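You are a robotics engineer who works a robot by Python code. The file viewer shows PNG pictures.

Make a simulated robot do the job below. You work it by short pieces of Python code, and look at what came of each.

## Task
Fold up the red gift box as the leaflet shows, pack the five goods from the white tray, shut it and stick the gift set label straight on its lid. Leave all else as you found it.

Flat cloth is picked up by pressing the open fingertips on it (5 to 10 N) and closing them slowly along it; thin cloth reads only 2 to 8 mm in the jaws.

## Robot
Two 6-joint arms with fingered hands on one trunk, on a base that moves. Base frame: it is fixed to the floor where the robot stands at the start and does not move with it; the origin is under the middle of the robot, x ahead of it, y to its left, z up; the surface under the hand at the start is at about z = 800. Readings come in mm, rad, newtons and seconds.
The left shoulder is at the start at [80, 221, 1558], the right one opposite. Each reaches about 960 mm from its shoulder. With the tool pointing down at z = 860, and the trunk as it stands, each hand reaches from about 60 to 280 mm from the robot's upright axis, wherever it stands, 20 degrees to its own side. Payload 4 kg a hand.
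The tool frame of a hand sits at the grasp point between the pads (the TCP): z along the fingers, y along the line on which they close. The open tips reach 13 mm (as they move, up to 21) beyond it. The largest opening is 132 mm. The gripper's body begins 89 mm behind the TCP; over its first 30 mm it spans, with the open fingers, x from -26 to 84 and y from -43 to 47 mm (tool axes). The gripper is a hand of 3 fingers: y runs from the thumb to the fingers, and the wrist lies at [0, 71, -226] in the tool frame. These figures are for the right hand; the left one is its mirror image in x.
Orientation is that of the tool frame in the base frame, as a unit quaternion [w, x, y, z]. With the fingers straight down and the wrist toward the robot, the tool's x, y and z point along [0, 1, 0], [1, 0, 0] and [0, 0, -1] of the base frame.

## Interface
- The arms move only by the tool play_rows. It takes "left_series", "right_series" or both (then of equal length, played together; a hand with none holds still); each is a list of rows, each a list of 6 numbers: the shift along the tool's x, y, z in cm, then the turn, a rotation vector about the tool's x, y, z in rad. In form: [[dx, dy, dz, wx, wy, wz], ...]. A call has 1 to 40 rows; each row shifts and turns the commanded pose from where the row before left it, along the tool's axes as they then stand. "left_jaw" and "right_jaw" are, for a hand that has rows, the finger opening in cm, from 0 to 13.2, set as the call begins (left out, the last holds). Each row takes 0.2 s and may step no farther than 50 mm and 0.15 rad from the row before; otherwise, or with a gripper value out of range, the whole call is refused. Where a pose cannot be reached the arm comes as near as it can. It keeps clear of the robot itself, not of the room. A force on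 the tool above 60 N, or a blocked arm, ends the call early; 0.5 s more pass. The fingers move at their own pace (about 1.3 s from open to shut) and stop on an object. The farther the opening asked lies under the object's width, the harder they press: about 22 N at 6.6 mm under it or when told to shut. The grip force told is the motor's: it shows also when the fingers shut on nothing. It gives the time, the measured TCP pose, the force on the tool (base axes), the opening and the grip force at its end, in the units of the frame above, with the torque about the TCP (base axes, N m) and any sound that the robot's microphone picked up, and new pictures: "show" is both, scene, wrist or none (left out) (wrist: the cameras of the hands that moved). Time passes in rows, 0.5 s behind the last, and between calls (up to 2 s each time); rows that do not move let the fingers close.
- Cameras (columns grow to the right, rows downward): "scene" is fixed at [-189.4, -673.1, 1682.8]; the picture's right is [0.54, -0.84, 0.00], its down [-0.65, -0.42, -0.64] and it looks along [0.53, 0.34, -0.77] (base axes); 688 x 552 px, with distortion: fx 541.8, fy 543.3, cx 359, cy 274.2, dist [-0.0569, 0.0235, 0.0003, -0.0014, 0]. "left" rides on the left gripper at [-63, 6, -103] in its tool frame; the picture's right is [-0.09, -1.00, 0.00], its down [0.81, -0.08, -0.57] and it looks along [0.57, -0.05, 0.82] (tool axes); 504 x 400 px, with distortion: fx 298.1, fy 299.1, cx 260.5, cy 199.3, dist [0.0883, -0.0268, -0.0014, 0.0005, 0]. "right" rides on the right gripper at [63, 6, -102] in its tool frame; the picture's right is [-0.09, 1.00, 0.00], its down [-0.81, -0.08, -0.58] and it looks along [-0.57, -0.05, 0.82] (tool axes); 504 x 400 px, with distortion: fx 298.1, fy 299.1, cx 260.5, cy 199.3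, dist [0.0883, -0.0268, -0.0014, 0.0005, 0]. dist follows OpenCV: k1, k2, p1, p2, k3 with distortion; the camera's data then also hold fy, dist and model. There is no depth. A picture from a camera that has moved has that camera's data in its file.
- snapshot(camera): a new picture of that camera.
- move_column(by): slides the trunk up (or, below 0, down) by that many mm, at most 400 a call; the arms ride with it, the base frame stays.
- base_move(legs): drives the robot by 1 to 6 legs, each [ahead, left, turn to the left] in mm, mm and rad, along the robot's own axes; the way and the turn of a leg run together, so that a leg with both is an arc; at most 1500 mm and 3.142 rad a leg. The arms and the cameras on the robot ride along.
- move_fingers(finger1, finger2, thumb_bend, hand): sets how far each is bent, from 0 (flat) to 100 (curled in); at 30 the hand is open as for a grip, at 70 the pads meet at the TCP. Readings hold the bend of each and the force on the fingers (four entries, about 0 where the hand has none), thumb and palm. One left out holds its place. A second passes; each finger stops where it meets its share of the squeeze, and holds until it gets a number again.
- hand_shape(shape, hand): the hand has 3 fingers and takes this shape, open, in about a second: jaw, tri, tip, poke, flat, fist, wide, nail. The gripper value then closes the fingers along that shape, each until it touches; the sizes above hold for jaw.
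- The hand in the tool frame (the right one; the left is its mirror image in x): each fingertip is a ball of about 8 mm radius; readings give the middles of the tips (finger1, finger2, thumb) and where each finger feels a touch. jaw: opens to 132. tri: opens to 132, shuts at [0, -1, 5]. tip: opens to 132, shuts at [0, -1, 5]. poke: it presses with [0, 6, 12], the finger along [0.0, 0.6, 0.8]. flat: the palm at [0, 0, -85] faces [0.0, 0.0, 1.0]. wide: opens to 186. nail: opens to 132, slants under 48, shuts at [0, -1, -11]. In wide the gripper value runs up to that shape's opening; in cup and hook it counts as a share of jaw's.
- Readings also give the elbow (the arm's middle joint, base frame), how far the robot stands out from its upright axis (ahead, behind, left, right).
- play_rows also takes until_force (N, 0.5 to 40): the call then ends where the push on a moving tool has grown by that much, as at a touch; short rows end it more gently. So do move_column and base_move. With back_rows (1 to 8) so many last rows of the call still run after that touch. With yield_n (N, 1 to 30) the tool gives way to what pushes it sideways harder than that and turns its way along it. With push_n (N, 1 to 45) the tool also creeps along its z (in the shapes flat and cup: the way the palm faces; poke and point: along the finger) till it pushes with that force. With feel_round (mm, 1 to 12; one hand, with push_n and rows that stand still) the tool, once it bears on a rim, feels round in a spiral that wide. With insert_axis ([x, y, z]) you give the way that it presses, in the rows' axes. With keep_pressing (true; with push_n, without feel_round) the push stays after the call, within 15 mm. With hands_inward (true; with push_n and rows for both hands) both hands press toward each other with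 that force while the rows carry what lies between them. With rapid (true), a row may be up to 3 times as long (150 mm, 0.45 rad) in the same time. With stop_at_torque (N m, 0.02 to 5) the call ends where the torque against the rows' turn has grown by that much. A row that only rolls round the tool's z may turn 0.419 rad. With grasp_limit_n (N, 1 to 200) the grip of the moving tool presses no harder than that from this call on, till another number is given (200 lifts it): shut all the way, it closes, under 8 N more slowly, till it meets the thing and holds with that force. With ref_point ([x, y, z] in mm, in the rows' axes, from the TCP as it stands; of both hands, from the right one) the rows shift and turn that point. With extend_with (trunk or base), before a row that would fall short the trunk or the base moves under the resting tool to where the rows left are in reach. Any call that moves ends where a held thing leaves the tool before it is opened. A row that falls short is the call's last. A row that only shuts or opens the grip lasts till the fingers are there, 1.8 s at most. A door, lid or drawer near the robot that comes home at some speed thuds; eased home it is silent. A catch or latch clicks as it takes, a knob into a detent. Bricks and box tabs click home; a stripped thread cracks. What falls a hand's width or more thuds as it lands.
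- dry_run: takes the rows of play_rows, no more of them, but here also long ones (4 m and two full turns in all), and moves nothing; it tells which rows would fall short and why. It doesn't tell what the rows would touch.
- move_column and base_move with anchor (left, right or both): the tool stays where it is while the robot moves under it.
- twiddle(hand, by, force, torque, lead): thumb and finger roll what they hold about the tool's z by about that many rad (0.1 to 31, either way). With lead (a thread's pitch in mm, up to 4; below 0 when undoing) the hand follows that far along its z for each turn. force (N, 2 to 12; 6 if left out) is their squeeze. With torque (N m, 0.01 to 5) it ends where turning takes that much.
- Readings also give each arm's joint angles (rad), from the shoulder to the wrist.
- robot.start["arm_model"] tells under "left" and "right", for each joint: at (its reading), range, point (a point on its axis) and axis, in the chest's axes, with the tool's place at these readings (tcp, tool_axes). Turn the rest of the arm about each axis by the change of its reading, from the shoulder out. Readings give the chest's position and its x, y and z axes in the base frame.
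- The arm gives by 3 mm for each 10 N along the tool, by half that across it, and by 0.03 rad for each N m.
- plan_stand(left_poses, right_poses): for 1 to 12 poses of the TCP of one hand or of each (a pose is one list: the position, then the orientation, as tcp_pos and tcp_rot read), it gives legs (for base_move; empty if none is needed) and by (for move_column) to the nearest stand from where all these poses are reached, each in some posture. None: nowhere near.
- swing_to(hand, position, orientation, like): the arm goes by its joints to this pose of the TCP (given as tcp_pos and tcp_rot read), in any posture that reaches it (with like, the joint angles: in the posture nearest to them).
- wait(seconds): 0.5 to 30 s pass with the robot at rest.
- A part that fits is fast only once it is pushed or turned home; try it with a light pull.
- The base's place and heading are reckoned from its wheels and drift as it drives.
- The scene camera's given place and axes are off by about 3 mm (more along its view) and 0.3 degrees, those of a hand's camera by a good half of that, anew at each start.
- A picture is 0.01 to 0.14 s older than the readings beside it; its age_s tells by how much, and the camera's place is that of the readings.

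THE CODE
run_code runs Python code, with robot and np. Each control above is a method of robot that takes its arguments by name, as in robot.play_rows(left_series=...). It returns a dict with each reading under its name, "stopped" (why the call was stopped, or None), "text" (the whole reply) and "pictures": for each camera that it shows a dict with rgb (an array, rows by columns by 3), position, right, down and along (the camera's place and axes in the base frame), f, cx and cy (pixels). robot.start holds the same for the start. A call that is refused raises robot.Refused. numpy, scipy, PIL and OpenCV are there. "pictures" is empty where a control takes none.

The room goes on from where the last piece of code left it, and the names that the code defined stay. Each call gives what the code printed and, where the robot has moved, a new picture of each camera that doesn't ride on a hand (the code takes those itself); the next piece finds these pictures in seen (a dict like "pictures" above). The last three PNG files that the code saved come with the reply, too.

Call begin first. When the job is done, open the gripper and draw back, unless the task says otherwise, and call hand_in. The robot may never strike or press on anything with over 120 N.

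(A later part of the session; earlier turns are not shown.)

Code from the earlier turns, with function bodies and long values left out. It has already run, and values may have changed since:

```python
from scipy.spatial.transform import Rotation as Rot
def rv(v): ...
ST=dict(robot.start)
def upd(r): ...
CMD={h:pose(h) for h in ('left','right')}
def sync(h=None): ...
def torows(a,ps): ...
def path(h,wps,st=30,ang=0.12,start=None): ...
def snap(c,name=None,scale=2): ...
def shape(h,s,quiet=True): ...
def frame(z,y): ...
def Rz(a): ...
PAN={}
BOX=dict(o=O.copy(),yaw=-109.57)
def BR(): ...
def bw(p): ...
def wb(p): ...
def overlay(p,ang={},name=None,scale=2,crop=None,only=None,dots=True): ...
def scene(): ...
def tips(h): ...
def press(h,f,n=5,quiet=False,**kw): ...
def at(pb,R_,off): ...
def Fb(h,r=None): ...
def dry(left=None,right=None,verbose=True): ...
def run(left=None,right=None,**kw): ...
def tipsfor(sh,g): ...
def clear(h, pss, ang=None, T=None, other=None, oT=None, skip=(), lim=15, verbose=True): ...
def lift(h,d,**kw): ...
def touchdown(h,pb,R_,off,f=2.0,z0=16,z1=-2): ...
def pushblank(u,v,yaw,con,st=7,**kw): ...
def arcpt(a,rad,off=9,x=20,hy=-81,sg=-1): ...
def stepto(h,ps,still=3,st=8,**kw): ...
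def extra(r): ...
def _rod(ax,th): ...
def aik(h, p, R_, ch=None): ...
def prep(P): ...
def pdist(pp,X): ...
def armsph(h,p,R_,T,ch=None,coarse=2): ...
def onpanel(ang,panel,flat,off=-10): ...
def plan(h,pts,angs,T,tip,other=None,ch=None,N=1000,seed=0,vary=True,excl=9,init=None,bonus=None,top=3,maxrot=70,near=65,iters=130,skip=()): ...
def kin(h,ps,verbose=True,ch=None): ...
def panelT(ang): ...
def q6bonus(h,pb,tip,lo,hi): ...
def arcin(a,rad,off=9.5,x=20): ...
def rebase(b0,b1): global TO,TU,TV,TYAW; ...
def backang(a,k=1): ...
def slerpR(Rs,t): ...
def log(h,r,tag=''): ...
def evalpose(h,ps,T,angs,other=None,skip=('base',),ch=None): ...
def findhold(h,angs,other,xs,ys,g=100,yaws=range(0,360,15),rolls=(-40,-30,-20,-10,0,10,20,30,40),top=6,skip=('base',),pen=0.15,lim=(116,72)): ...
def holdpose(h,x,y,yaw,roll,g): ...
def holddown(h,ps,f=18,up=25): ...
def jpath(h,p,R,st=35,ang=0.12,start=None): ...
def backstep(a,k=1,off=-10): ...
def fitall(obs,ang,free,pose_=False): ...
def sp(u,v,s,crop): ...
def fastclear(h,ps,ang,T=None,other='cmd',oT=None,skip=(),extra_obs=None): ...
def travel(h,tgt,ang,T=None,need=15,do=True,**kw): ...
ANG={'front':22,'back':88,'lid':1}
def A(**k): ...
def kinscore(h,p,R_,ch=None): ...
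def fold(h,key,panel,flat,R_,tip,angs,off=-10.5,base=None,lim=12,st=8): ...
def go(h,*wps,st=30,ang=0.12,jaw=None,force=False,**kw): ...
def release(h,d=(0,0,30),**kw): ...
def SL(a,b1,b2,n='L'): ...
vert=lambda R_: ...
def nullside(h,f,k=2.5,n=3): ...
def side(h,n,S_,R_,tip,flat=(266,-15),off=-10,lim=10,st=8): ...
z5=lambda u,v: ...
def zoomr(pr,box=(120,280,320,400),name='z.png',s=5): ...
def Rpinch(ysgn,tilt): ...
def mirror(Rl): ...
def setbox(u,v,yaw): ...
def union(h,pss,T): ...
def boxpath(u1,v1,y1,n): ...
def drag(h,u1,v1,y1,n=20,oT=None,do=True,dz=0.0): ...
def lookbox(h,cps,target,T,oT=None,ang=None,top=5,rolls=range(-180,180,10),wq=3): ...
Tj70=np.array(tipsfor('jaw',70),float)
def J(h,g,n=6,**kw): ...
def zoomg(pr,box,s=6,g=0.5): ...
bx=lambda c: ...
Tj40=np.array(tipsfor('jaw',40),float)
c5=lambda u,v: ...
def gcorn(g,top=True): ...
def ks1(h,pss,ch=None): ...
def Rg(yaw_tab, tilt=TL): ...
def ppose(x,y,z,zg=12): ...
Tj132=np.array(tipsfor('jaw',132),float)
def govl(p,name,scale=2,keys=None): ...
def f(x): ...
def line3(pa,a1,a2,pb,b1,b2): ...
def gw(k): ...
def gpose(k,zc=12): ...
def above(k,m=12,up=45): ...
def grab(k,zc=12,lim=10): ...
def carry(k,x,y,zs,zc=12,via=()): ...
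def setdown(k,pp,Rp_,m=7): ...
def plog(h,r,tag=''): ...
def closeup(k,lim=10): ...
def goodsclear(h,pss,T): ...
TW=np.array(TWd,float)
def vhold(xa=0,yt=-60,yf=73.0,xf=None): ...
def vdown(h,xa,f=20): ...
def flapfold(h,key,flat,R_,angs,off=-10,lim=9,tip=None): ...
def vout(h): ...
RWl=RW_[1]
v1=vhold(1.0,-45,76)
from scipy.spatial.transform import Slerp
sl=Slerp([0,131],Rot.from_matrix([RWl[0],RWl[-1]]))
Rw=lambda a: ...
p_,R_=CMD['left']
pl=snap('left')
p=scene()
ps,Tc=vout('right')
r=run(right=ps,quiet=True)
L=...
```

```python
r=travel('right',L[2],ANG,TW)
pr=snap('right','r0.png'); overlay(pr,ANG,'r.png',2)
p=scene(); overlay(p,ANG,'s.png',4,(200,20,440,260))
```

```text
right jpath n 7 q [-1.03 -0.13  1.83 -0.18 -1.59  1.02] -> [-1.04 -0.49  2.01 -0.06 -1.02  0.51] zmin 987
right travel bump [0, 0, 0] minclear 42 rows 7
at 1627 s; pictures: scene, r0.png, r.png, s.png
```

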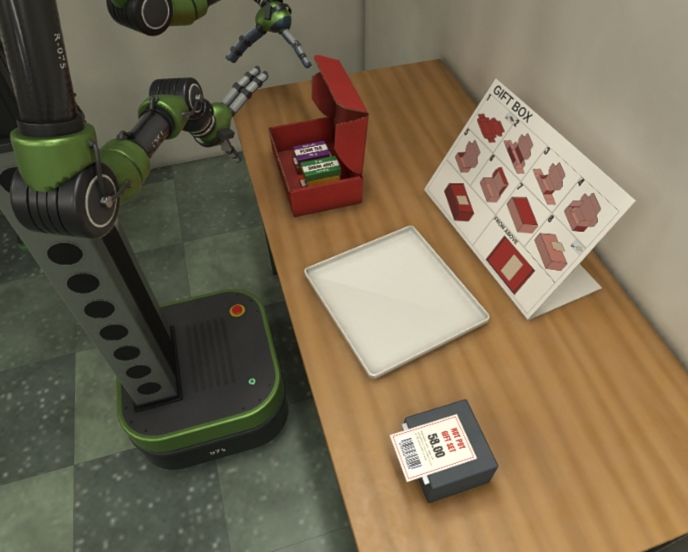

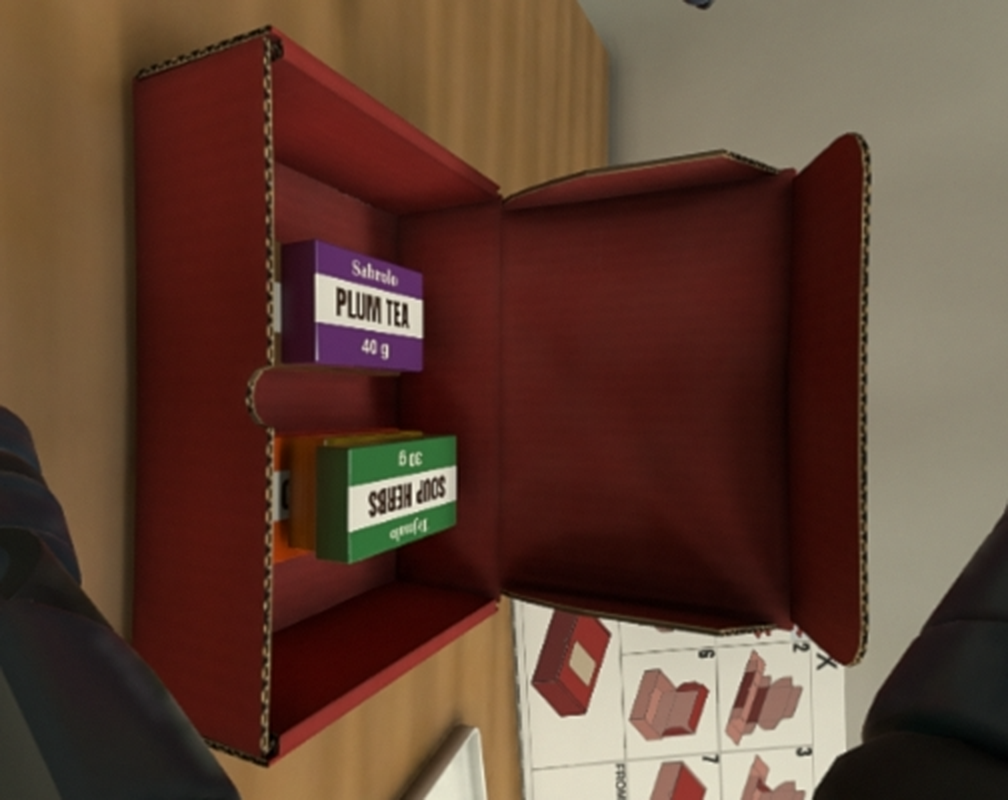

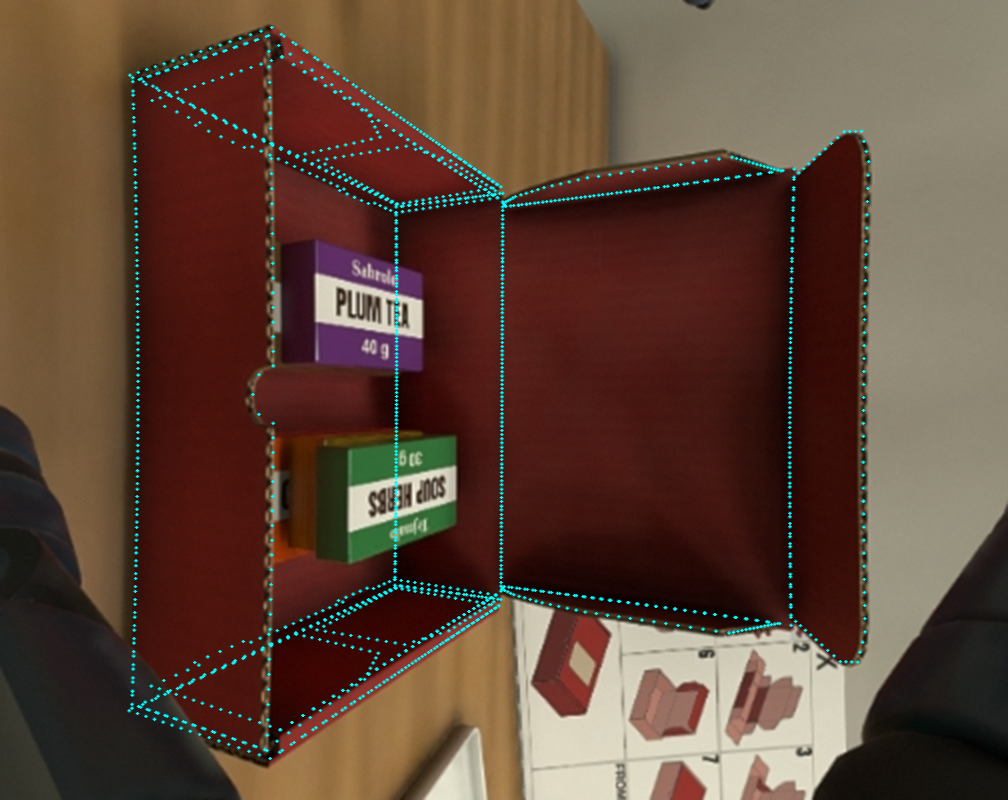

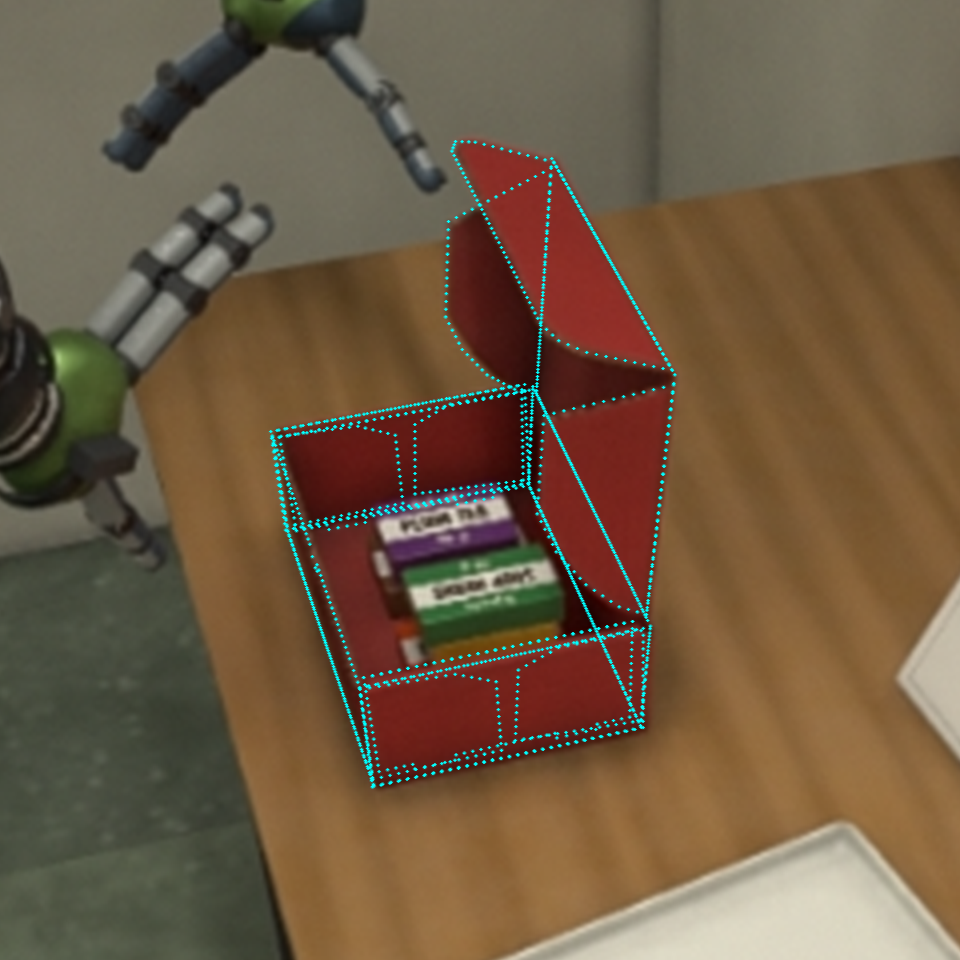

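```python
import inspect
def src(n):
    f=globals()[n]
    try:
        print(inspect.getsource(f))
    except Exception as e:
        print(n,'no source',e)
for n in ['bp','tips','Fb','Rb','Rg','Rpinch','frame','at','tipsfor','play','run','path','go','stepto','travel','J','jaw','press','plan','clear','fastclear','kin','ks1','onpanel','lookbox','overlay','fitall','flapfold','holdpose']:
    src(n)
```

```text
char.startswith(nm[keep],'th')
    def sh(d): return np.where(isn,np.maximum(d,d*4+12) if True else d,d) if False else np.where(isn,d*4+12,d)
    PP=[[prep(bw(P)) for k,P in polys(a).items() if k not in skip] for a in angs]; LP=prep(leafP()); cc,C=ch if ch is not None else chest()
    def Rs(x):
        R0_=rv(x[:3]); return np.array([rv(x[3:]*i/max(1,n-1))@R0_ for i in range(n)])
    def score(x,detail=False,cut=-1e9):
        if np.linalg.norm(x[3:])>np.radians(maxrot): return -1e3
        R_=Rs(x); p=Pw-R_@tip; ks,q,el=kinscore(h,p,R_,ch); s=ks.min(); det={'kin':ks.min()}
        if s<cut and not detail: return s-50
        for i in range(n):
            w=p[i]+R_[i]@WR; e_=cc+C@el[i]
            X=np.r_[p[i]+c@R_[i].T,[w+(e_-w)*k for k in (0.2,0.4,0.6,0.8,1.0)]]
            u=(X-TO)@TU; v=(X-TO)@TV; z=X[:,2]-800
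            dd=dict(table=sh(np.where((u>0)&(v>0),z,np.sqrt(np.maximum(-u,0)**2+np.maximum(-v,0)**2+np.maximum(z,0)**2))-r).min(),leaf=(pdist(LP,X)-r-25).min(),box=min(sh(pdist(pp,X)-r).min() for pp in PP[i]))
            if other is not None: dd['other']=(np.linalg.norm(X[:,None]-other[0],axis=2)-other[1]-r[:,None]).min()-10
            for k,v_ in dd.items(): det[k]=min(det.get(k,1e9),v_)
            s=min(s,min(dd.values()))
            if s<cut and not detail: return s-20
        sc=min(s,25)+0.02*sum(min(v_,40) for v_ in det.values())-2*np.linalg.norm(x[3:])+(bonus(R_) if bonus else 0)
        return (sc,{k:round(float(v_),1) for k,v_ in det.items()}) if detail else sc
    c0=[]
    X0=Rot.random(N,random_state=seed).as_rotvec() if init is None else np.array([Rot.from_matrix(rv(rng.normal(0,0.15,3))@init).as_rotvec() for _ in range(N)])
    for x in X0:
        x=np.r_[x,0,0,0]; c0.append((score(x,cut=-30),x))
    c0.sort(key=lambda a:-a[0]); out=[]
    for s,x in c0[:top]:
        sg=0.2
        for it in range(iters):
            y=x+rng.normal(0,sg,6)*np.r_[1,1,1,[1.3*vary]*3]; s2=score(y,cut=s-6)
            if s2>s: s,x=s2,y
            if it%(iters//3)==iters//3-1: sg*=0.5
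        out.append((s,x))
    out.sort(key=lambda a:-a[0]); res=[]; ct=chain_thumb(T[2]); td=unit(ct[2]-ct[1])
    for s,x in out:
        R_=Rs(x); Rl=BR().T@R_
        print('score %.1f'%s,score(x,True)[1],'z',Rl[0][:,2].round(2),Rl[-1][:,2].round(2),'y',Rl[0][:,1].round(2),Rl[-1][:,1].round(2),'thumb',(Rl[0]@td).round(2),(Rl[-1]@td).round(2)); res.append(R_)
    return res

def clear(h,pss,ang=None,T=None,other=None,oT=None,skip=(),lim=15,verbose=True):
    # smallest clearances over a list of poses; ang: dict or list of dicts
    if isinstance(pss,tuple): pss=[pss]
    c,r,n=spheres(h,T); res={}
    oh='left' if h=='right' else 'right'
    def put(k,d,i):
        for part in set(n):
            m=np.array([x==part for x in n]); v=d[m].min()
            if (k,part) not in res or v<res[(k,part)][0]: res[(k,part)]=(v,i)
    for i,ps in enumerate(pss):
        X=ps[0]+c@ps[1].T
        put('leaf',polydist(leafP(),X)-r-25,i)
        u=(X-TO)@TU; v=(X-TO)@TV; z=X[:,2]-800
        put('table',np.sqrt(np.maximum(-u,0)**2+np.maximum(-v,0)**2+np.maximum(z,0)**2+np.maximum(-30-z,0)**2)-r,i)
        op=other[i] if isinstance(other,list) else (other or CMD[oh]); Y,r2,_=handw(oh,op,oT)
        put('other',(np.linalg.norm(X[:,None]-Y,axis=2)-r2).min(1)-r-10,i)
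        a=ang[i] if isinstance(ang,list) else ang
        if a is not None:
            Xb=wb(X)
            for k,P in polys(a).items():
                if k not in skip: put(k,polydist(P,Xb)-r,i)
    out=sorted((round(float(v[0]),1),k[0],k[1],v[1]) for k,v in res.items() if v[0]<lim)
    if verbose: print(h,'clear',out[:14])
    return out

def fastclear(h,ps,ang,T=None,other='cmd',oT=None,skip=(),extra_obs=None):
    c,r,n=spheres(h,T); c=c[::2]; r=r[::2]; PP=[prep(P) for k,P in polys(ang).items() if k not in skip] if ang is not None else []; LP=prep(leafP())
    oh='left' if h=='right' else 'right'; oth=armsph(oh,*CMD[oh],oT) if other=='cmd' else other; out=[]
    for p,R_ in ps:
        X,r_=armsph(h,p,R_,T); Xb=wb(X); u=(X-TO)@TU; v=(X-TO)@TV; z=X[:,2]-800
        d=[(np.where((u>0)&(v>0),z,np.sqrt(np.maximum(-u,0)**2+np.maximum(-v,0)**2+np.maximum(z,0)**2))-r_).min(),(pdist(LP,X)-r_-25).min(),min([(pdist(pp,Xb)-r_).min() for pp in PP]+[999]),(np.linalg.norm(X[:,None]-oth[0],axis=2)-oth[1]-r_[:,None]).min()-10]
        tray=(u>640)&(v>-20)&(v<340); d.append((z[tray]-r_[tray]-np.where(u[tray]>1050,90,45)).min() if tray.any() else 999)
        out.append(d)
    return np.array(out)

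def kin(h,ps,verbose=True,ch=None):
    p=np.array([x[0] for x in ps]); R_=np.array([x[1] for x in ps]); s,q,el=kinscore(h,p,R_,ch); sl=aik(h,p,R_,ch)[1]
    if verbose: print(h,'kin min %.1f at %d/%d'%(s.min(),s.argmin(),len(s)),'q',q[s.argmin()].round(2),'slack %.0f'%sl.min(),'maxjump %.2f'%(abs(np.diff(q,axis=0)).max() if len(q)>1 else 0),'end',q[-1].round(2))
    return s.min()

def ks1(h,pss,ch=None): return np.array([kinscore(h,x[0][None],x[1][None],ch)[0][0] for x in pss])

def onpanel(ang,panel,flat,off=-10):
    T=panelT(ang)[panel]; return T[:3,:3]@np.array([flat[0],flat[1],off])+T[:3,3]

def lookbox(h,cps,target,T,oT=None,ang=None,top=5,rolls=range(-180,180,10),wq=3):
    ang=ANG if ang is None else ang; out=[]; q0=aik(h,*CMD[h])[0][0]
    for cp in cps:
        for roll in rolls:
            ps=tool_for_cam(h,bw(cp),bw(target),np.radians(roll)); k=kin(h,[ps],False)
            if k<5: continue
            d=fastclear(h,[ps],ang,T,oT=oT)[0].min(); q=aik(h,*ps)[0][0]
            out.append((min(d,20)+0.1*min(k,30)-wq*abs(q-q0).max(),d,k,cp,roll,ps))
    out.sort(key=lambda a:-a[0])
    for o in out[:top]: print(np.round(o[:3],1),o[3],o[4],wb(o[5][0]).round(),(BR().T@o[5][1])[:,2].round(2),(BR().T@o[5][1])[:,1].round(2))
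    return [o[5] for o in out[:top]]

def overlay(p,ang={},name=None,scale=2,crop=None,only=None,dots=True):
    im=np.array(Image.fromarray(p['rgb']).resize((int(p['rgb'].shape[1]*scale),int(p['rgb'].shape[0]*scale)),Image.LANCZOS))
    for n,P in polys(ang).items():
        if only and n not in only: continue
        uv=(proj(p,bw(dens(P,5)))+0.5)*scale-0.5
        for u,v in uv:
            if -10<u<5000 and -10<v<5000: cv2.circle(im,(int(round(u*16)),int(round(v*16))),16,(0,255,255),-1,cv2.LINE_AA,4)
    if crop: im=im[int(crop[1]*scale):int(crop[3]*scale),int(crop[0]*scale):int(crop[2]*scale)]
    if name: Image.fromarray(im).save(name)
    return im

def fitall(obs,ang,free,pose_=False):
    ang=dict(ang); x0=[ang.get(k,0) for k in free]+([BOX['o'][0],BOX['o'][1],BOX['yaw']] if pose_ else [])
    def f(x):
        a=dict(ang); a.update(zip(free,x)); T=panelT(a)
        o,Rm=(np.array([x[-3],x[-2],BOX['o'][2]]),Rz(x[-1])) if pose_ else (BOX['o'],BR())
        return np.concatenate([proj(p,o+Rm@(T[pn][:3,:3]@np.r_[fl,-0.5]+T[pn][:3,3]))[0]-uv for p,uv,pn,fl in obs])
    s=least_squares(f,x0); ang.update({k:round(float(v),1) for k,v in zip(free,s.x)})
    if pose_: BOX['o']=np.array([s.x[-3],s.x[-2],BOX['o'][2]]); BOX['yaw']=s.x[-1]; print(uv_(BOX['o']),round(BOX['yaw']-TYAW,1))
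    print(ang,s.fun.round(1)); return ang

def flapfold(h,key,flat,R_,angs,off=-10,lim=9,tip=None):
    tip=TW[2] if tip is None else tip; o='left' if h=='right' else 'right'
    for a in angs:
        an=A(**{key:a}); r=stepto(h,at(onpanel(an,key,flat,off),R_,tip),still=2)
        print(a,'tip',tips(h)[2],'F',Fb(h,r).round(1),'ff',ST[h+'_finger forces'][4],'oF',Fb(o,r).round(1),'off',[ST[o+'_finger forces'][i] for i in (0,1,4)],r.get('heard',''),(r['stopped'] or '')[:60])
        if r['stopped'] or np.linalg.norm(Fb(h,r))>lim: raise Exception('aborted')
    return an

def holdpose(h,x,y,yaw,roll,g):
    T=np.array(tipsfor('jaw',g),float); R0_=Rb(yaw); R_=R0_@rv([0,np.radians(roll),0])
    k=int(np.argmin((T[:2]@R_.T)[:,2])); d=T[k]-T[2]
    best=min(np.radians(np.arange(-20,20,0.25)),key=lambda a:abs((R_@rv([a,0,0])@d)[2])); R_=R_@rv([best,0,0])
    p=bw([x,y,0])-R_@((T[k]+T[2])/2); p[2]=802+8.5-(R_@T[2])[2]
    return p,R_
at 1627 s; pictures: none, as the robot has not moved
```

```python
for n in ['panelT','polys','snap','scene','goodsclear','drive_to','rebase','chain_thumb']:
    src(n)
p=scene()
overlay(p,ANG,'ov.png',4,(200,20,440,260))
print(TW,Tj40,Tj70,Tj132,sep='\n')
```

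```text
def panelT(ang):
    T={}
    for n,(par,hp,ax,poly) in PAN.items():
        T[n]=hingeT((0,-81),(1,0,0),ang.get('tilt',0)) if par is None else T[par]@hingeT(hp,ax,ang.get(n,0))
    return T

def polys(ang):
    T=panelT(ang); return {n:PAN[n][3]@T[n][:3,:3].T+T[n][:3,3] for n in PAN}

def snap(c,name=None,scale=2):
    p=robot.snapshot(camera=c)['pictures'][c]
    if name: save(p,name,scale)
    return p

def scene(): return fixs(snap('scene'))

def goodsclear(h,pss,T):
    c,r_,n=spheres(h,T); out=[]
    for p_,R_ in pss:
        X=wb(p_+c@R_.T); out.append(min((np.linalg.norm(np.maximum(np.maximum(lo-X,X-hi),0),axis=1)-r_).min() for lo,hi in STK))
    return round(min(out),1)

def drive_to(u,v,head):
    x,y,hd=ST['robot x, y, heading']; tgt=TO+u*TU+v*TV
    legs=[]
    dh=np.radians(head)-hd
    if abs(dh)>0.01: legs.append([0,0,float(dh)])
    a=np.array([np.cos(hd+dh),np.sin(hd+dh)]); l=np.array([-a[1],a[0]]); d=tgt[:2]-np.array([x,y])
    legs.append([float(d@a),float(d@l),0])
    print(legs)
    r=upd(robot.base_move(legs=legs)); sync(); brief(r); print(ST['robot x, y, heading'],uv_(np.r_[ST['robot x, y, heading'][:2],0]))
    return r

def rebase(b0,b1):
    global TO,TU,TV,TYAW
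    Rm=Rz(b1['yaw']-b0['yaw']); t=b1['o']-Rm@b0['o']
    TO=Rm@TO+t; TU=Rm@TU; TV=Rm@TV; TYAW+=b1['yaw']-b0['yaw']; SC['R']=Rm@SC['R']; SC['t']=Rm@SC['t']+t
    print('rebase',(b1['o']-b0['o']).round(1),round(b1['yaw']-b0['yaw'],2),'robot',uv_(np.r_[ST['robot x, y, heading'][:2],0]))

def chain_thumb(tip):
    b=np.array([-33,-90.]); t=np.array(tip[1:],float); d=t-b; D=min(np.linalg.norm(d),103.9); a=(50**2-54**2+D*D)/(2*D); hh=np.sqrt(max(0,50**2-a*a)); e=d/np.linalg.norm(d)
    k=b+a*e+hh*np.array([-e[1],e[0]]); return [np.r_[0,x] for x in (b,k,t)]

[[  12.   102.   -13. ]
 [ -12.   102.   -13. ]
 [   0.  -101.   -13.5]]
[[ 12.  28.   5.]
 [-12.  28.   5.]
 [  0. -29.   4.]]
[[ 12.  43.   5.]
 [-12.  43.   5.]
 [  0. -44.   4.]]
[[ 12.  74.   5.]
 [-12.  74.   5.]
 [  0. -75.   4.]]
at 1627 s; pictures: ov.png
```

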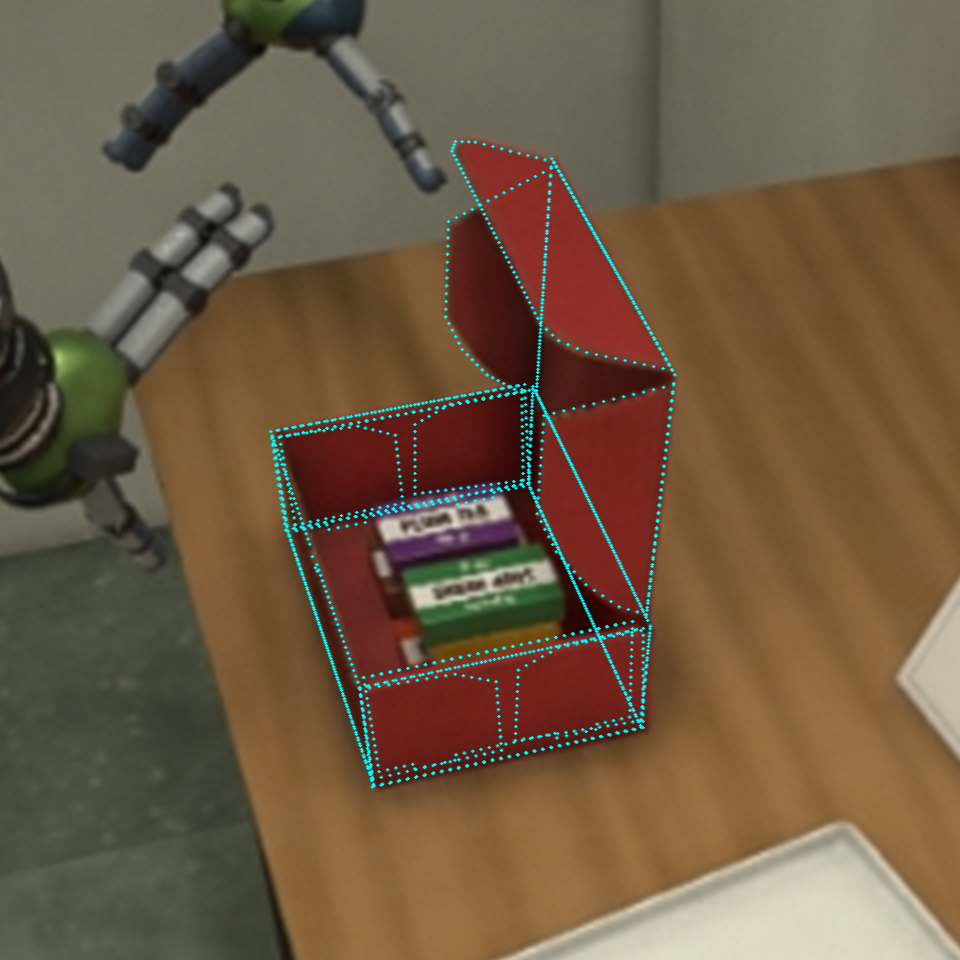

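```python
for k in ('lid','tuck','wL','front','back','soL','spL','siL'):
    print(k,PAN[k][0],PAN[k][1],PAN[k][2]); print(np.round(PAN[k][3][:,:2],1).tolist())
print(ST['left_joint angles'],ST['right_joint angles'])
def Cpose(a,ysg,xt,zt,g=165,roll=0):
    z=np.array([np.cos(np.radians(a)),0,-np.sin(np.radians(a))]); R_=BR()@frame(z,[0,ysg,0])
    T=np.array(tipsfor('wide',g)); mid=((T[0]+T[1])/2+T[2])/2
    return at([xt,2,zt],R_,mid)
for ysg in (1,-1):
    for a in (10,20,30,40,50,60,70):
        ps=Cpose(a,ysg,-106,42); T=tipsfor('wide',168)
        print(ysg,a,'kin %.0f'%kin('left',[ps],False),aik('left',*ps)[0][0].round(2),clear('left',ps,A(back=89),T,verbose=False,lim=8)[:7])
```

```text
lid back (0, 156) (1, 0, 0)
[[-114.0, 156.0], [114.0, 156.0], [114.0, 314.0], [-114.0, 314.0]]
tuck lid (0, 314) (1, 0, 0)
[[-110.0, 314.0], [110.0, 314.0], [110.0, 364.0], [104.0, 378.0], [90.0, 384.0], [-90.0, 384.0], [-104.0, 378.0], [-110.0, 364.0]]
wL lid (-114, 0) (0, 1, 0)
[[-114.0, 158.0], [-130.0, 163.0], [-150.0, 178.0], [-168.0, 200.0], [-180.0, 225.0], [-180.0, 287.0], [-114.0, 308.0]]
front base (0, -81) (-1, 0, 0)
[[-122.0, -81.0], [-122.0, -155.0], [-10.0, -155.0], [-7.0, -148.0], [0.0, -145.0], [7.0, -148.0], [10.0, -155.0], [122.0, -155.0], [122.0, -81.0]]
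back base (0, 81) (1, 0, 0)
[[-122.0, 81.0], [122.0, 81.0], [122.0, 156.0], [-122.0, 156.0]]
soL base (-124, 0) (0, 1, 0)
[[-124.0, -82.0], [-200.0, -82.0], [-200.0, 82.0], [-124.0, 82.0]]
spL soL (-200, 0) (0, 1, 0)
[[-200.0, -78.0], [-207.5, -78.0], [-207.5, 78.0], [-200.0, 78.0]]
siL spL (-207.5, 0) (0, 1, 0)
[[-207.5, -78.0], [-280.0, -76.0], [-280.0, -56.0], [-284.0, -55.0], [-284.0, -31.0], [-280.0, -30.0], [-280.0, 30.0], [-284.0, 31.0], [-284.0, 55.0], [-280.0, 56.0], [-280.0, 76.0], [-207.5, 78.0]]
[0.665, 0.054, 0.0, 1.503, 0.991, -1.85, 2.3] [-1.112, -0.497, 0.0, 1.979, -0.129, -0.976, 0.602]
1 10 kin -99 [ 0.38  0.49  0.21  0.55 -2.06 -1.11] [(-8.4, 'ebL', 'f2', 0), (-8.0, 'back', 'f2', 0), (-7.9, 'ebL', 'f3', 0), (-7.5, 'back', 'f3', 0), (-7.0, 'soL', 'f2', 0), (-6.9, 'soL', 'th2', 0), (-6.5, 'soL', 'f3', 0)]
1 20 kin -67 [ 0.36  0.52  0.21  0.5  -1.96 -1.  ] [(-8.0, 'back', 'f2', 0), (-7.9, 'soL', 'f2', 0), (-7.5, 'back', 'f3', 0), (-7.0, 'soL', 'th2', 0), (-6.1, 'ebL', 'f2', 0), (-5.8, 'efL', 'th2', 0), (-5.8, 'front', 'th2', 0)]
1 30 kin -35 [ 0.33  0.54  0.21  0.45 -1.86 -0.89] [(-8.0, 'back', 'f2', 0), (-7.8, 'ebL', 'f2', 0), (-7.5, 'back', 'f3', 0), (-6.6, 'soL', 'f2', 0), (-6.5, 'efL', 'th2', 0), (-6.5, 'front', 'th2', 0), (-6.2, 'soL', 'th2', 0)]
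1 40 kin -6 [ 0.28  0.56  0.21  0.4  -1.76 -0.76] [(-8.2, 'siL', 'f2', 0), (-8.1, 'ebL', 'f2', 0), (-8.0, 'back', 'f2', 0), (-7.6, 'soL', 'th2', 0), (-7.5, 'back', 'f3', 0), (-6.9, 'soL', 'f2', 0), (-6.5, 'front', 'th2', 0)]
1 50 kin 9 [ 0.22  0.34  0.7   0.37 -1.92 -0.52] [(-8.4, 'siL', 'f2', 0), (-8.0, 'efL', 'th2', 0), (-7.9, 'back', 'f2', 0), (-7.6, 'front', 'th2', 0), (-7.5, 'spL', 'f2', 0), (-7.4, 'back', 'f3', 0), (-7.1, 'soL', 'th2', 0)]
1 60 kin 6 [ 0.15  0.26  0.9   0.31 -1.95 -0.35] [(-8.0, 'soL', 'th2', 0), (-7.9, 'back', 'f2', 0), (-7.6, 'front', 'th2', 0), (-7.4, 'back', 'f3', 0), (-7.2, 'efL', 'th2', 0), (-7.1, 'wL', 'cam', 0), (-7.0, 'soL', 'f2', 0)]
1 70 kin 4 [ 0.07  0.22  1.01  0.24 -1.96 -0.19] [(-8.5, 'wL', 'f1', 0), (-8.4, 'soL', 'f2', 0), (-8.0, 'back', 'f2', 0), (-7.9, 'soL', 'f3', 0), (-7.7, 'siL', 'th2', 0), (-7.6, 'front', 'th2', 0), (-7.5, 'back', 'f3', 0)]
-1 10 kin -35 [ 0.54  0.35  0.21  1.64 -1.37  2.03] [(-20.0, 'table', 'cam', 0), (-8.4, 'efL', 'f2', 0), (-7.9, 'efL', 'f3', 0), (-7.9, 'front', 'f3', 0), (-7.0, 'soL', 'f2', 0), (-6.5, 'soL', 'f3', 0), (-4.6, 'front', 'f2', 0)]
-1 20 kin 0 [ 0.51  0.29  0.38  1.57 -1.23  2.04] [(-7.9, 'front', 'f3', 0), (-7.9, 'soL', 'f2', 0), (-7.7, 'efL', 'f3', 0), (-6.1, 'efL', 'f2', 0), (-5.9, 'soL', 'f3', 0), (-5.8, 'siL', 'f2', 0), (-5.3, 'siL', 'f3', 0)]
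-1 30 kin 35 [ 0.47  0.08  0.86  1.41 -1.1   2.24] [(-8.3, 'siL', 'f2', 0), (-8.0, 'front', 'f3', 0), (-7.8, 'efL', 'f2', 0), (-7.8, 'siL', 'f3', 0), (-7.4, 'efL', 'f3', 0), (-6.9, 'soL', 'f3', 0), (-6.6, 'soL', 'f2', 0)]
-1 40 kin 65 [ 0.4  -0.03  1.1   1.26 -0.98  2.35] [(-8.2, 'siL', 'f2', 0), (-8.1, 'efL', 'f2', 0), (-8.0, 'front', 'f3', 0), (-7.4, 'soL', 'f3', 0), (-7.0, 'efL', 'f3', 0), (-6.9, 'soL', 'f2', 0), (-6.2, 'spL', 'f2', 0)]
-1 50 kin 54 [ 0.32 -0.1   1.27  1.08 -0.86  2.46] [(-8.4, 'siL', 'f2', 0), (-8.0, 'front', 'f3', 0), (-7.5, 'spL', 'f2', 0), (-7.3, 'soL', 'f3', 0), (-7.0, 'efL', 'f3', 0), (-7.0, 'soL', 'th2', 0), (-5.5, 'back', 'th2', 0)]
-1 60 kin 39 [ 0.22 -0.15  1.39  0.86 -0.75  2.61] [(-8.1, 'back', 'th2', 0), (-8.0, 'front', 'f3', 0), (-8.0, 'soL', 'th2', 0), (-7.5, 'efL', 'f3', 0), (-7.2, 'ebL', 'th2', 0), (-7.0, 'soL', 'f2', 0), (-6.8, 'soL', 'f3', 0)]
-1 70 kin 17 [ 0.1  -0.18  1.47  0.56 -0.66  2.83] [(-8.4, 'soL', 'f2', 0), (-8.1, 'back', 'th2', 0), (-7.9, 'front', 'f3', 0), (-7.9, 'soL', 'f3', 0), (-7.6, 'efL', 'f3', 0), (-7.0, 'efL', 'f2', 0), (-6.1, 'spL', 'th2', 0)]
at 1627 s; pictures: none, as the robot has not moved
```

```python
def Rx(a): return rv([np.radians(a),0,0])
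def RD(t,rho=0,psi=0):
    # y_tool away from robot, z down; t: lean toward robot; rho>0: hand leans to +x ; psi: yaw
    R0_=frame([0,0,-1],[0,1,0])
    return BR()@Rx(t)@Rz(psi)@rv([0,np.radians(rho),0])@R0_
print((BR().T@RD(30,20)).round(2))
for h in ('right','left'):
    sg=1 if h=='right' else -1
    for rho in (0,15,30,45):
        for psi in (0,20):
            out=[]
            for th,t,g in ((0,10,110),(0,25,110),(30,20,110),(55,20,60),(58,32,46),(70,42,46),(75,15,46),(90,10,46),(90,20,46)):
                an=A(lid=th,back=87); T=np.array(tipsfor('jaw',g))
                ps=at(onpanel(an,'lid',(0,314-25),-9.6),RD(t,sg*rho,sg*psi),(T[0]+T[1])/2)
                out.append(round(kin(h,[ps],False)))
            print(h,rho,psi,out)
```

```text
[[-0.94  0.   -0.34]
 [-0.17  0.87  0.47]
 [ 0.3   0.5  -0.81]]
right 0 0 [-14, 7, 0, 7, 25, 48, 10, 13, 27]
right 0 20 [-25, -5, -14, -7, 11, 31, -3, 1, 14]
right 15 0 [-8, 15, 9, 17, 38, 64, 20, 21, 37]
right 15 20 [-22, -2, -10, -2, 18, 41, 2, 5, 19]
right 30 0 [-1, 21, 17, 25, 47, 75, 27, 28, 44]
right 30 20 [-20, 0, -7, 1, 21, 46, 5, 7, 21]
right 45 0 [4, 24, 20, 27, 48, 74, 29, 30, 45]
right 45 20 [-18, 0, -7, 1, 19, 44, 5, 8, 20]
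left 0 0 [-28, -2, -9, -2, 23, 52, 0, 2, 20]
left 0 20 [-32, -7, -16, -9, 14, 40, -7, -5, 11]
left 15 0 [-24, 3, -4, 4, 30, 63, 6, 6, 25]
left 15 20 [-33, -8, -16, -9, 16, 46, -6, -5, 13]
left 30 0 [-20, 4, -2, 5, 29, 60, 6, 7, 25]
left 30 20 [-33, -11, -19, -11, 12, 42, -9, -7, 10]
left 45 0 [-19, 3, -4, 1, 22, 45, 3, 4, 19]
left 45 20 [-33, -14, -23, -16, 4, 30, -12, -9, 4]
at 1627 s; pictures: none, as the robot has not moved
```

```python
res=[]
q0=aik('left',*CMD['left'])[0][0]
for shp,g in (('wide',186),('jaw',132),('jaw',90)):
  T=np.array(tipsfor(shp,g),float)
  for a in (30,40,50,60):
    for yaw in (-60,-45,-30,-15,0):
      for roll in (-20,0,20):
        z=np.array([np.cos(np.radians(a)),0,-np.sin(np.radians(a))]); R_=BR()@Rz(yaw)@frame(z,[0,-1,0])@rv([0,0,np.radians(roll)])
        ps=at([-90,82.6+1.6+8+3,22],R_,T[2])
        k=kin('left',[ps],False)
        if k<8: continue
        c=clear('left',ps,ANG,T,other=(CMD['right'][0]+[0,0,500],CMD['right'][1]),verbose=False,lim=30)
        d=min(x[0] for x in c); d2=min([x[0] for x in c if x[2]!='th2']+[30])
        res.append((min(d,2)*3+min(d2,15)+0.1*min(k,40),shp,g,a,yaw,roll,round(k),c[:4],ps))
res.sort(key=lambda a:-a[0])
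for r_ in res[:10]: print(r_[:8],aik('left',*r_[8])[0][0].round(2))
```

```text
(np.float64(19.648001045141168), 'jaw', 90, 60, -60, -20, 25, [(4.1, 'back', 'th2', 0), (11.1, 'lid', 'palm', 0), (11.1, 'wL', 'palm', 0), (15.5, 'lid', 'flange', 0)]) [ 0.17  0.37  0.77  0.75 -1.21  2.15]
(np.float64(19.241861641913612), 'jaw', 132, 60, -60, -20, 36, [(4.1, 'back', 'th2', 0), (9.6, 'back', 'th1', 0), (9.6, 'back', 'thk', 0), (9.7, 'lid', 'th1', 0)]) [ 0.2   0.31  0.87  0.73 -1.26  2.15]
(np.float64(18.079216868959385), 'jaw', 132, 50, -45, -20, 30, [(4.1, 'back', 'th2', 0), (9.1, 'back', 'th1', 0), (9.1, 'ebL', 'th1', 0), (9.2, 'back', 'thk', 0)]) [ 0.25  0.31  0.81  0.82 -1.22  2.35]
(np.float64(16.479891998261497), 'jaw', 90, 60, -45, 0, 16, [(4.1, 'back', 'th2', 0), (8.9, 'table', 'f3', 0), (15.7, 'table', 'th2', 0), (17.7, 'lid', 'palm', 0)]) [ 0.24  0.39  0.66  0.92 -1.22  1.9 ]
(np.float64(13.960088737600392), 'jaw', 132, 60, -45, 0, 23, [(4.1, 'back', 'th2', 0), (5.7, 'back', 'th1', 0), (5.7, 'ebL', 'th1', 0), (6.0, 'back', 'thk', 0)]) [ 0.28  0.34  0.74  0.9  -1.27  1.9 ]
(12.3, 'jaw', 132, 60, -45, -20, 62, [(2.3, 'back', 'th1', 0), (3.1, 'ebL', 'th1', 0), (3.1, 'lid', 'th1', 0), (3.2, 'wL', 'th1', 0)]) [ 0.21  0.17  1.07  0.74 -1.14  2.39]
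(11.6, 'jaw', 90, 60, -30, 0, 44, [(1.9, 'soL', 'f3', 0), (3.9, 'efL', 'f3', 0), (4.1, 'back', 'th2', 0), (6.7, 'ebL', 'f3', 0)]) [ 0.24  0.21  0.93  0.95 -1.1   2.12]
(np.float64(11.575594846598165), 'wide', 186, 50, -60, -20, 11, [(4.1, 'back', 'th2', 0), (4.5, 'back', 'thk', 0), (4.5, 'ebL', 'thk', 0), (4.9, 'back', 'th1', 0)]) [ 0.27  0.43  0.59  0.76 -1.32  2.1 ]
(np.float64(11.059199645427418), 'jaw', 132, 50, -30, 0, 20, [(3.1, 'back', 'thk', 0), (3.1, 'ebL', 'thk', 0), (3.6, 'back', 'th1', 0), (3.6, 'ebL', 'th1', 0)]) [ 0.34  0.31  0.7   1.05 -1.21  2.04]
(np.float64(9.907737935672571), 'jaw', 90, 50, -30, 0, 11, [(2.8, 'soL', 'f3', 0), (4.1, 'back', 'th2', 0), (4.9, 'efL', 'f3', 0), (7.3, 'ebL', 'f3', 0)]) [ 0.3   0.38  0.59  1.07 -1.16  2.02]
at 1627 s; pictures: none, as the robot has not moved
```

```python
CP=res[2][8]; Tj110=np.array(tipsfor('jaw',110),float)
XD=-30
def lowf(R_,T,an):
    n=panelT(an)['lid'][:3,2]  # inward normal of the lid in box frame
    k=int(np.argmax([(BR().T@R_@T[i])@n for i in (0,1)])); return T[k]
def Dfing(an,s,t,g,rho=12,psi=0,off=-9.6):
    T=np.array(tipsfor('jaw',g),float); R_=RD(t,rho,psi)
    return at(onpanel(an,'lid',(XD,314-s),off),R_,lowf(R_,T,an))
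print(panelT(ANG)['lid'][:3,2].round(2),onpanel(ANG,'lid',(0,314),0),onpanel(ANG,'tuck',(0,384),0))
for g in (110,132):
  for t in (10,15,20,25):
    for s in (12,20):
        ps=Dfing(ANG,s,t,g,rho=20,psi=-8,off=-22)
        print(g,t,s,'kin %.0f'%kin('right',[ps],False),clear('right',ps,ANG,tipsfor('jaw',g),other=CP,oT=Tj132,verbose=False,lim=25)[:5])
```

```text
[ 0.  -1.   0.1] [  0.         102.02806108 232.04139937] [  0.          37.83385587 259.9538342 ]
110 10 12 kin 6 [(11.2, 'lid', 'f3', 0), (11.2, 'tuck', 'f3', 0), (11.4, 'lid', 'f2', 0), (11.4, 'tuck', 'f2', 0)]
110 10 20 kin 8 [(7.4, 'lid', 'f2', 0), (7.4, 'tuck', 'f2', 0), (9.7, 'lid', 'f3', 0), (9.7, 'tuck', 'f3', 0), (18.7, 'tuck', 'f1', 0)]
110 15 12 kin 13 [(9.6, 'lid', 'f2', 0), (9.6, 'tuck', 'f2', 0), (9.9, 'lid', 'f3', 0), (9.9, 'tuck', 'f3', 0), (23.1, 'tuck', 'f1', 0)]
110 15 20 kin 15 [(5.0, 'lid', 'f2', 0), (5.0, 'tuck', 'f2', 0), (7.9, 'lid', 'f3', 0), (7.9, 'tuck', 'f3', 0), (15.4, 'tuck', 'f1', 0)]
110 20 12 kin 19 [(2.7, 'lid', 'f2', 0), (2.7, 'tuck', 'f2', 0), (6.8, 'lid', 'f3', 0), (6.8, 'tuck', 'f3', 0), (9.4, 'tuck', 'palm', 0)]
110 20 20 kin 21 [(-2.2, 'lid', 'f2', 0), (-2.2, 'tuck', 'f2', 0), (2.1, 'tuck', 'palm', 0), (3.8, 'tuck', 'f1', 0), (6.1, 'lid', 'f3', 0)]
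110 25 12 kin 27 [(0.5, 'lid', 'f2', 0), (0.5, 'tuck', 'f2', 0), (3.9, 'tuck', 'palm', 0), (5.8, 'lid', 'f3', 0), (5.9, 'tuck', 'f3', 0)]
110 25 20 kin 29 [(-4.3, 'tuck', 'f2', 0), (-4.2, 'lid', 'f2', 0), (-3.0, 'tuck', 'palm', 0), (0.3, 'tuck', 'f1', 0), (4.4, 'lid', 'f3', 0)]
132 10 12 kin 7 [(2.1, 'lid', 'f2', 0), (2.1, 'tuck', 'f2', 0), (2.6, 'lid', 'f3', 0), (2.6, 'tuck', 'f3', 0), (15.8, 'tuck', 'f1', 0)]
132 10 20 kin 9 [(-3.2, 'lid', 'f2', 0), (-3.2, 'tuck', 'f2', 0), (0.9, 'lid', 'f3', 0), (1.1, 'tuck', 'f3', 0), (8.2, 'tuck', 'f1', 0)]
132 15 12 kin 13 [(0.2, 'lid', 'f2', 0), (0.2, 'tuck', 'f2', 0), (0.7, 'lid', 'f3', 0), (0.7, 'tuck', 'f3', 0), (11.6, 'tuck', 'f1', 0)]
132 15 20 kin 15 [(-5.7, 'lid', 'f2', 0), (-5.7, 'tuck', 'f2', 0), (-0.6, 'lid', 'f3', 0), (0.1, 'tuck', 'f3', 0), (4.0, 'tuck', 'f1', 0)]
132 20 12 kin 20 [(-7.1, 'lid', 'f2', 0), (-6.9, 'tuck', 'f2', 0), (-1.3, 'lid', 'f3', 0), (-1.2, 'tuck', 'f3', 0), (-0.9, 'tuck', 'f1', 0)]
132 20 20 kin 22 [(-8.5, 'tuck', 'f1', 0), (-7.8, 'lid', 'f2', 0), (-7.8, 'tuck', 'f2', 0), (-2.0, 'lid', 'f3', 0), (-0.5, 'tuck', 'f3', 0)]
132 25 12 kin 28 [(-8.0, 'tuck', 'f2', 0), (-7.9, 'lid', 'f2', 0), (-5.1, 'tuck', 'f1', 0), (-3.0, 'lid', 'f3', 0), (-3.0, 'tuck', 'f3', 0)]
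132 25 20 kin 30 [(-9.5, 'tuck', 'f1', 0), (-8.2, 'tuck', 'f2', 0), (-8.0, 'lid', 'f2', 0), (-3.3, 'lid', 'f3', 0), (-2.3, 'tuck', 'palm', 0)]
at 1627 s; pictures: none, as the robot has not moved
```

```python
shape('right','jaw'); shape('left','jaw'); sync()
print(tips('right'),tips('left'),ST['left_fingertips'])
pre=(CP[0]+BR()@np.array([-25,25,50.]),CP[1])
ps=travel('left',pre,ANG,Tj132,do=False)
clear('left',ps,ANG,Tj132,oT=Tj132,lim=25); kin('left',ps)
ps2=path('left',[(CP[0]+BR()@np.array([0,6,0.]),CP[1])],st=10,start=pre)
clear('left',ps2,ANG,Tj132,oT=Tj132,lim=25)
```

```text
[[ -24.9 -100.1  260.3]
 [  -5.5  -86.9  256.4]
 [  -2.1 -153.5  121. ]] [[-274.4 -112.9  164. ]
 [-258.5 -123.4  179.9]
 [-182.9    9.9  181.4]] [[-12.3, 76.6, 4.0], [12.4, 75.7, 5.4], [-0.1, -77.0, 3.6]]
left jpath n 7 q [ 0.66  0.06  1.49  0.99 -1.84  2.3 ] -> [ 0.29  0.33  0.95  0.78 -1.35  2.44] zmin 894
left travel bump [0, 0, 0] minclear 20 rows 7
left clear [(17.4, 'lid', 'th2', 5), (17.4, 'wL', 'th2', 5), (18.1, 'back', 'th2', 5), (19.2, 'ebL', 'th2', 5), (21.7, 'soL', 'th2', 5)]
left kin min 24.3 at 0/7 q [ 0.61  0.1   1.41  0.97 -1.76  2.32] slack 48 maxjump 0.08 end [ 0.29  0.33  0.95  0.78 -1.35  2.44]
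left clear [(10.1, 'back', 'th2', 5), (15.0, 'back', 'th1', 5), (15.0, 'ebL', 'th1', 5), (15.2, 'back', 'thk', 5), (15.2, 'ebL', 'thk', 5), (15.7, 'table', 'th2', 5), (17.0, 'ebL', 'th2', 5), (17.2, 'lid', 'thk', 5), (17.3, 'lid', 'th1', 5), (17.6, 'wL', 'th1', 5), (17.8, 'wL', 'thk', 5), (19.4, 'lid', 'th2', 5), (19.4, 'soL', 'th1', 5), (19.6, 'soL', 'thk', 5)]
at 1628 s; pictures: scene
```

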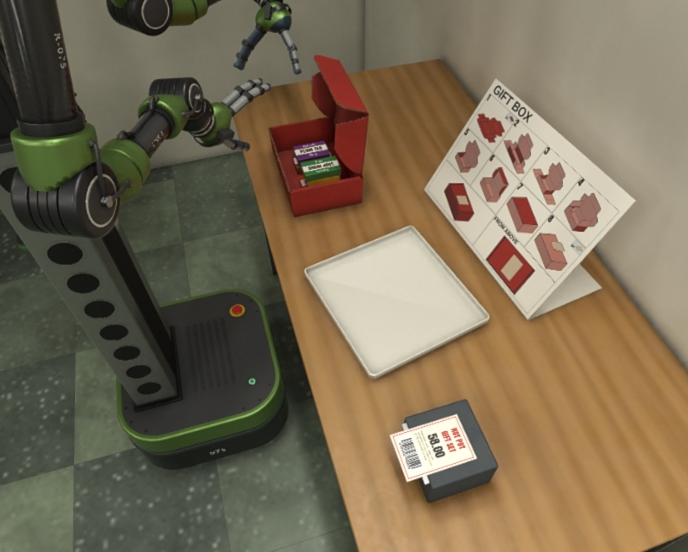

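```python
r=run(left=ps+ps2,quiet=True,until_force=4); print(r['stopped'],tips('left'),Fb('left'))
G1=95; T95=np.array(tipsfor('jaw',G1),float)
P0=Dfing(ANG,15,13,G1,rho=20,psi=-8,off=-22)
print(kin('right',[P0]),clear('right',P0,ANG,T95,oT=Tj132,verbose=False,lim=30)[:6])
Pup=(P0[0]-P0[1][:,2]*55,P0[1])
print(kin('right',[Pup]),clear('right',Pup,ANG,T95,oT=Tj132,verbose=False,lim=30)[:6],wb(Pup[0]))
ps=travel('right',Pup,ANG,T95,do=False); clear('right',ps,ANG,T95,oT=Tj132,lim=30); kin('right',ps)
pl=snap('left','l.png')
```

```text
None [[-170.5  -21.1   47.7]
 [-153.3  -30.6   62. ]
 [ -90.4  101.6   23.3]] [-0.17  0.38  0.3 ]
right kin min 10.2 at 0/1 q [-0.52  0.32  1.41  0.58 -1.91  0.64] slack 125 maxjump 0.00 end [-0.52  0.32  1.41  0.58 -1.91  0.64]
10.17483839424731 [(12.7, 'lid', 'f2', 0), (12.7, 'tuck', 'f2', 0), (12.9, 'lid', 'f3', 0), (12.9, 'tuck', 'f3', 0), (22.7, 'tuck', 'th1', 0), (23.2, 'tuck', 'palm', 0)]
right kin min -4.4 at 0/1 q [-0.5   0.29  1.61  0.61 -2.05  0.72] slack 170 maxjump 0.00 end [-0.5   0.29  1.61  0.61 -2.05  0.72]
-4.4209587266013095 [(24.3, 'tuck', 'f3', 0), (25.1, 'lid', 'f3', 0)] [-28.56918066  54.07782272 261.28468799]
right jpath n 13 q [-1.09 -0.49  1.98 -0.11 -0.98  0.57] -> [-0.5   0.29  1.61  0.61 -2.05  0.72] zmin 970
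right travel bump [0, 0, 30] minclear 23 rows 13
right clear [(16.2, 'tuck', 'f3', 7), (25.1, 'lid', 'f3', 12)]
right kin min -4.4 at 12/13 q [-0.5   0.29  1.61  0.61 -2.05  0.72] slack 170 maxjump 0.14 end [-0.5   0.29  1.61  0.61 -2.05  0.72]
at 1638 s; pictures: scene, l.png
```

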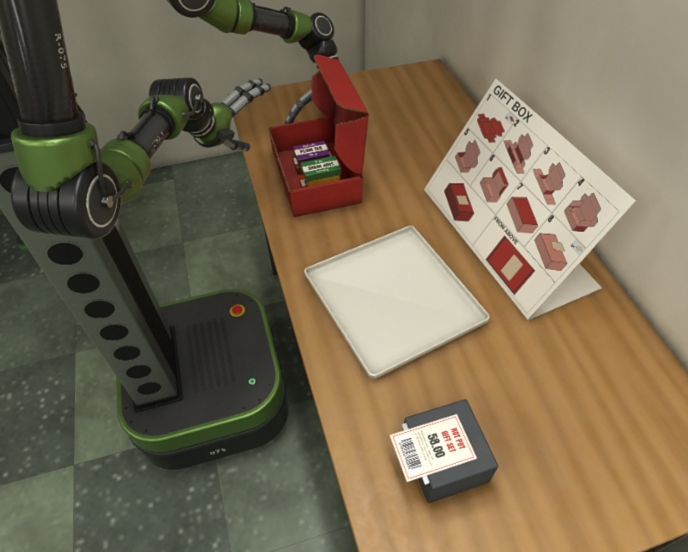

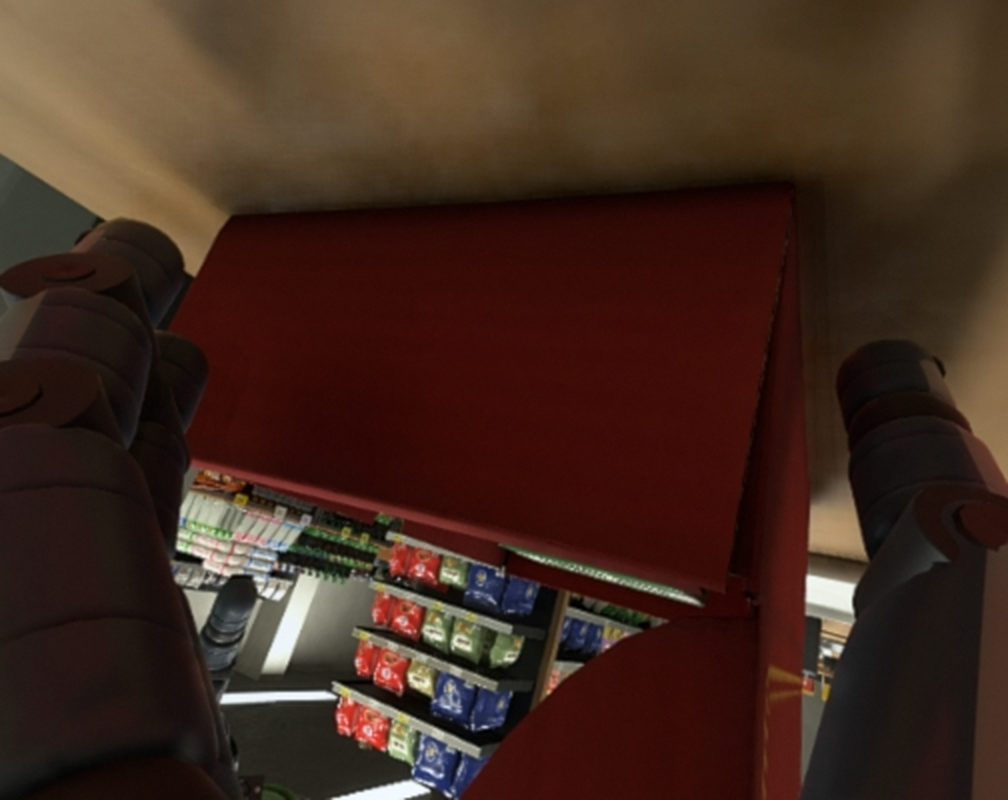

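```python
J('right',G1,4)
R_=RD(23,20,-10); Pup=at([XD,120,262],R_,lowf(R_,T95,ANG))
print(kin('right',[Pup]),clear('right',Pup,ANG,T95,oT=Tj132,verbose=False,lim=30)[:6])
P0=Dfing(ANG,15,14,G1,rho=20,psi=-10,off=-20)
ps=travel('right',Pup,ANG,T95,do=False,need=22); ps2=path('right',[P0],st=10,ang=0.05,start=Pup)
clear('right',ps+ps2,ANG,T95,oT=Tj132,lim=30); kin('right',ps+ps2)
print(dry(None,ps+ps2,False)['text'][:400])
```

```text
g 95 gap 96.4 tipdist 112.3 ff [0.0, 0.1, 0.1] F [-0.1 -0.2  0.2]   
right kin min 13.9 at 0/1 q [-0.53  0.2   1.66  0.49 -1.87  0.63] slack 180 maxjump 0.00 end [-0.53  0.2   1.66  0.49 -1.87  0.63]
13.88914308023268 [(19.1, 'lid', 'f3', 0), (19.1, 'tuck', 'f3', 0)]
right jpath n 10 q [-1.09 -0.49  1.98 -0.11 -0.98  0.57] -> [-0.53  0.2   1.66  0.49 -1.87  0.63] zmin 976
right travel bump [0, 0, 60] minclear 24 rows 10
right clear [(9.9, 'lid', 'f3', 12), (9.9, 'tuck', 'f3', 12), (10.3, 'lid', 'f2', 13), (10.3, 'tuck', 'f2', 13), (22.6, 'tuck', 'palm', 13), (23.9, 'tuck', 'f1', 13), (24.8, 'tuck', 'th1', 13), (25.2, 'lid', 'f1', 13)]
right kin min 11.6 at 8/14 q [-0.57  0.15  1.79  0.44 -1.89  0.67] slack 131 maxjump 0.17 end [-0.53  0.3   1.44  0.58 -1.87  0.66]
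every row is in reach
right fingertips at the last pose, as now bent (base frame): [[755.0, -32.0, 1028.0], [740.0, -48.0, 1019.0], [674.0, 41.0, 998.0]]
at 1641 s; pictures: scene
```

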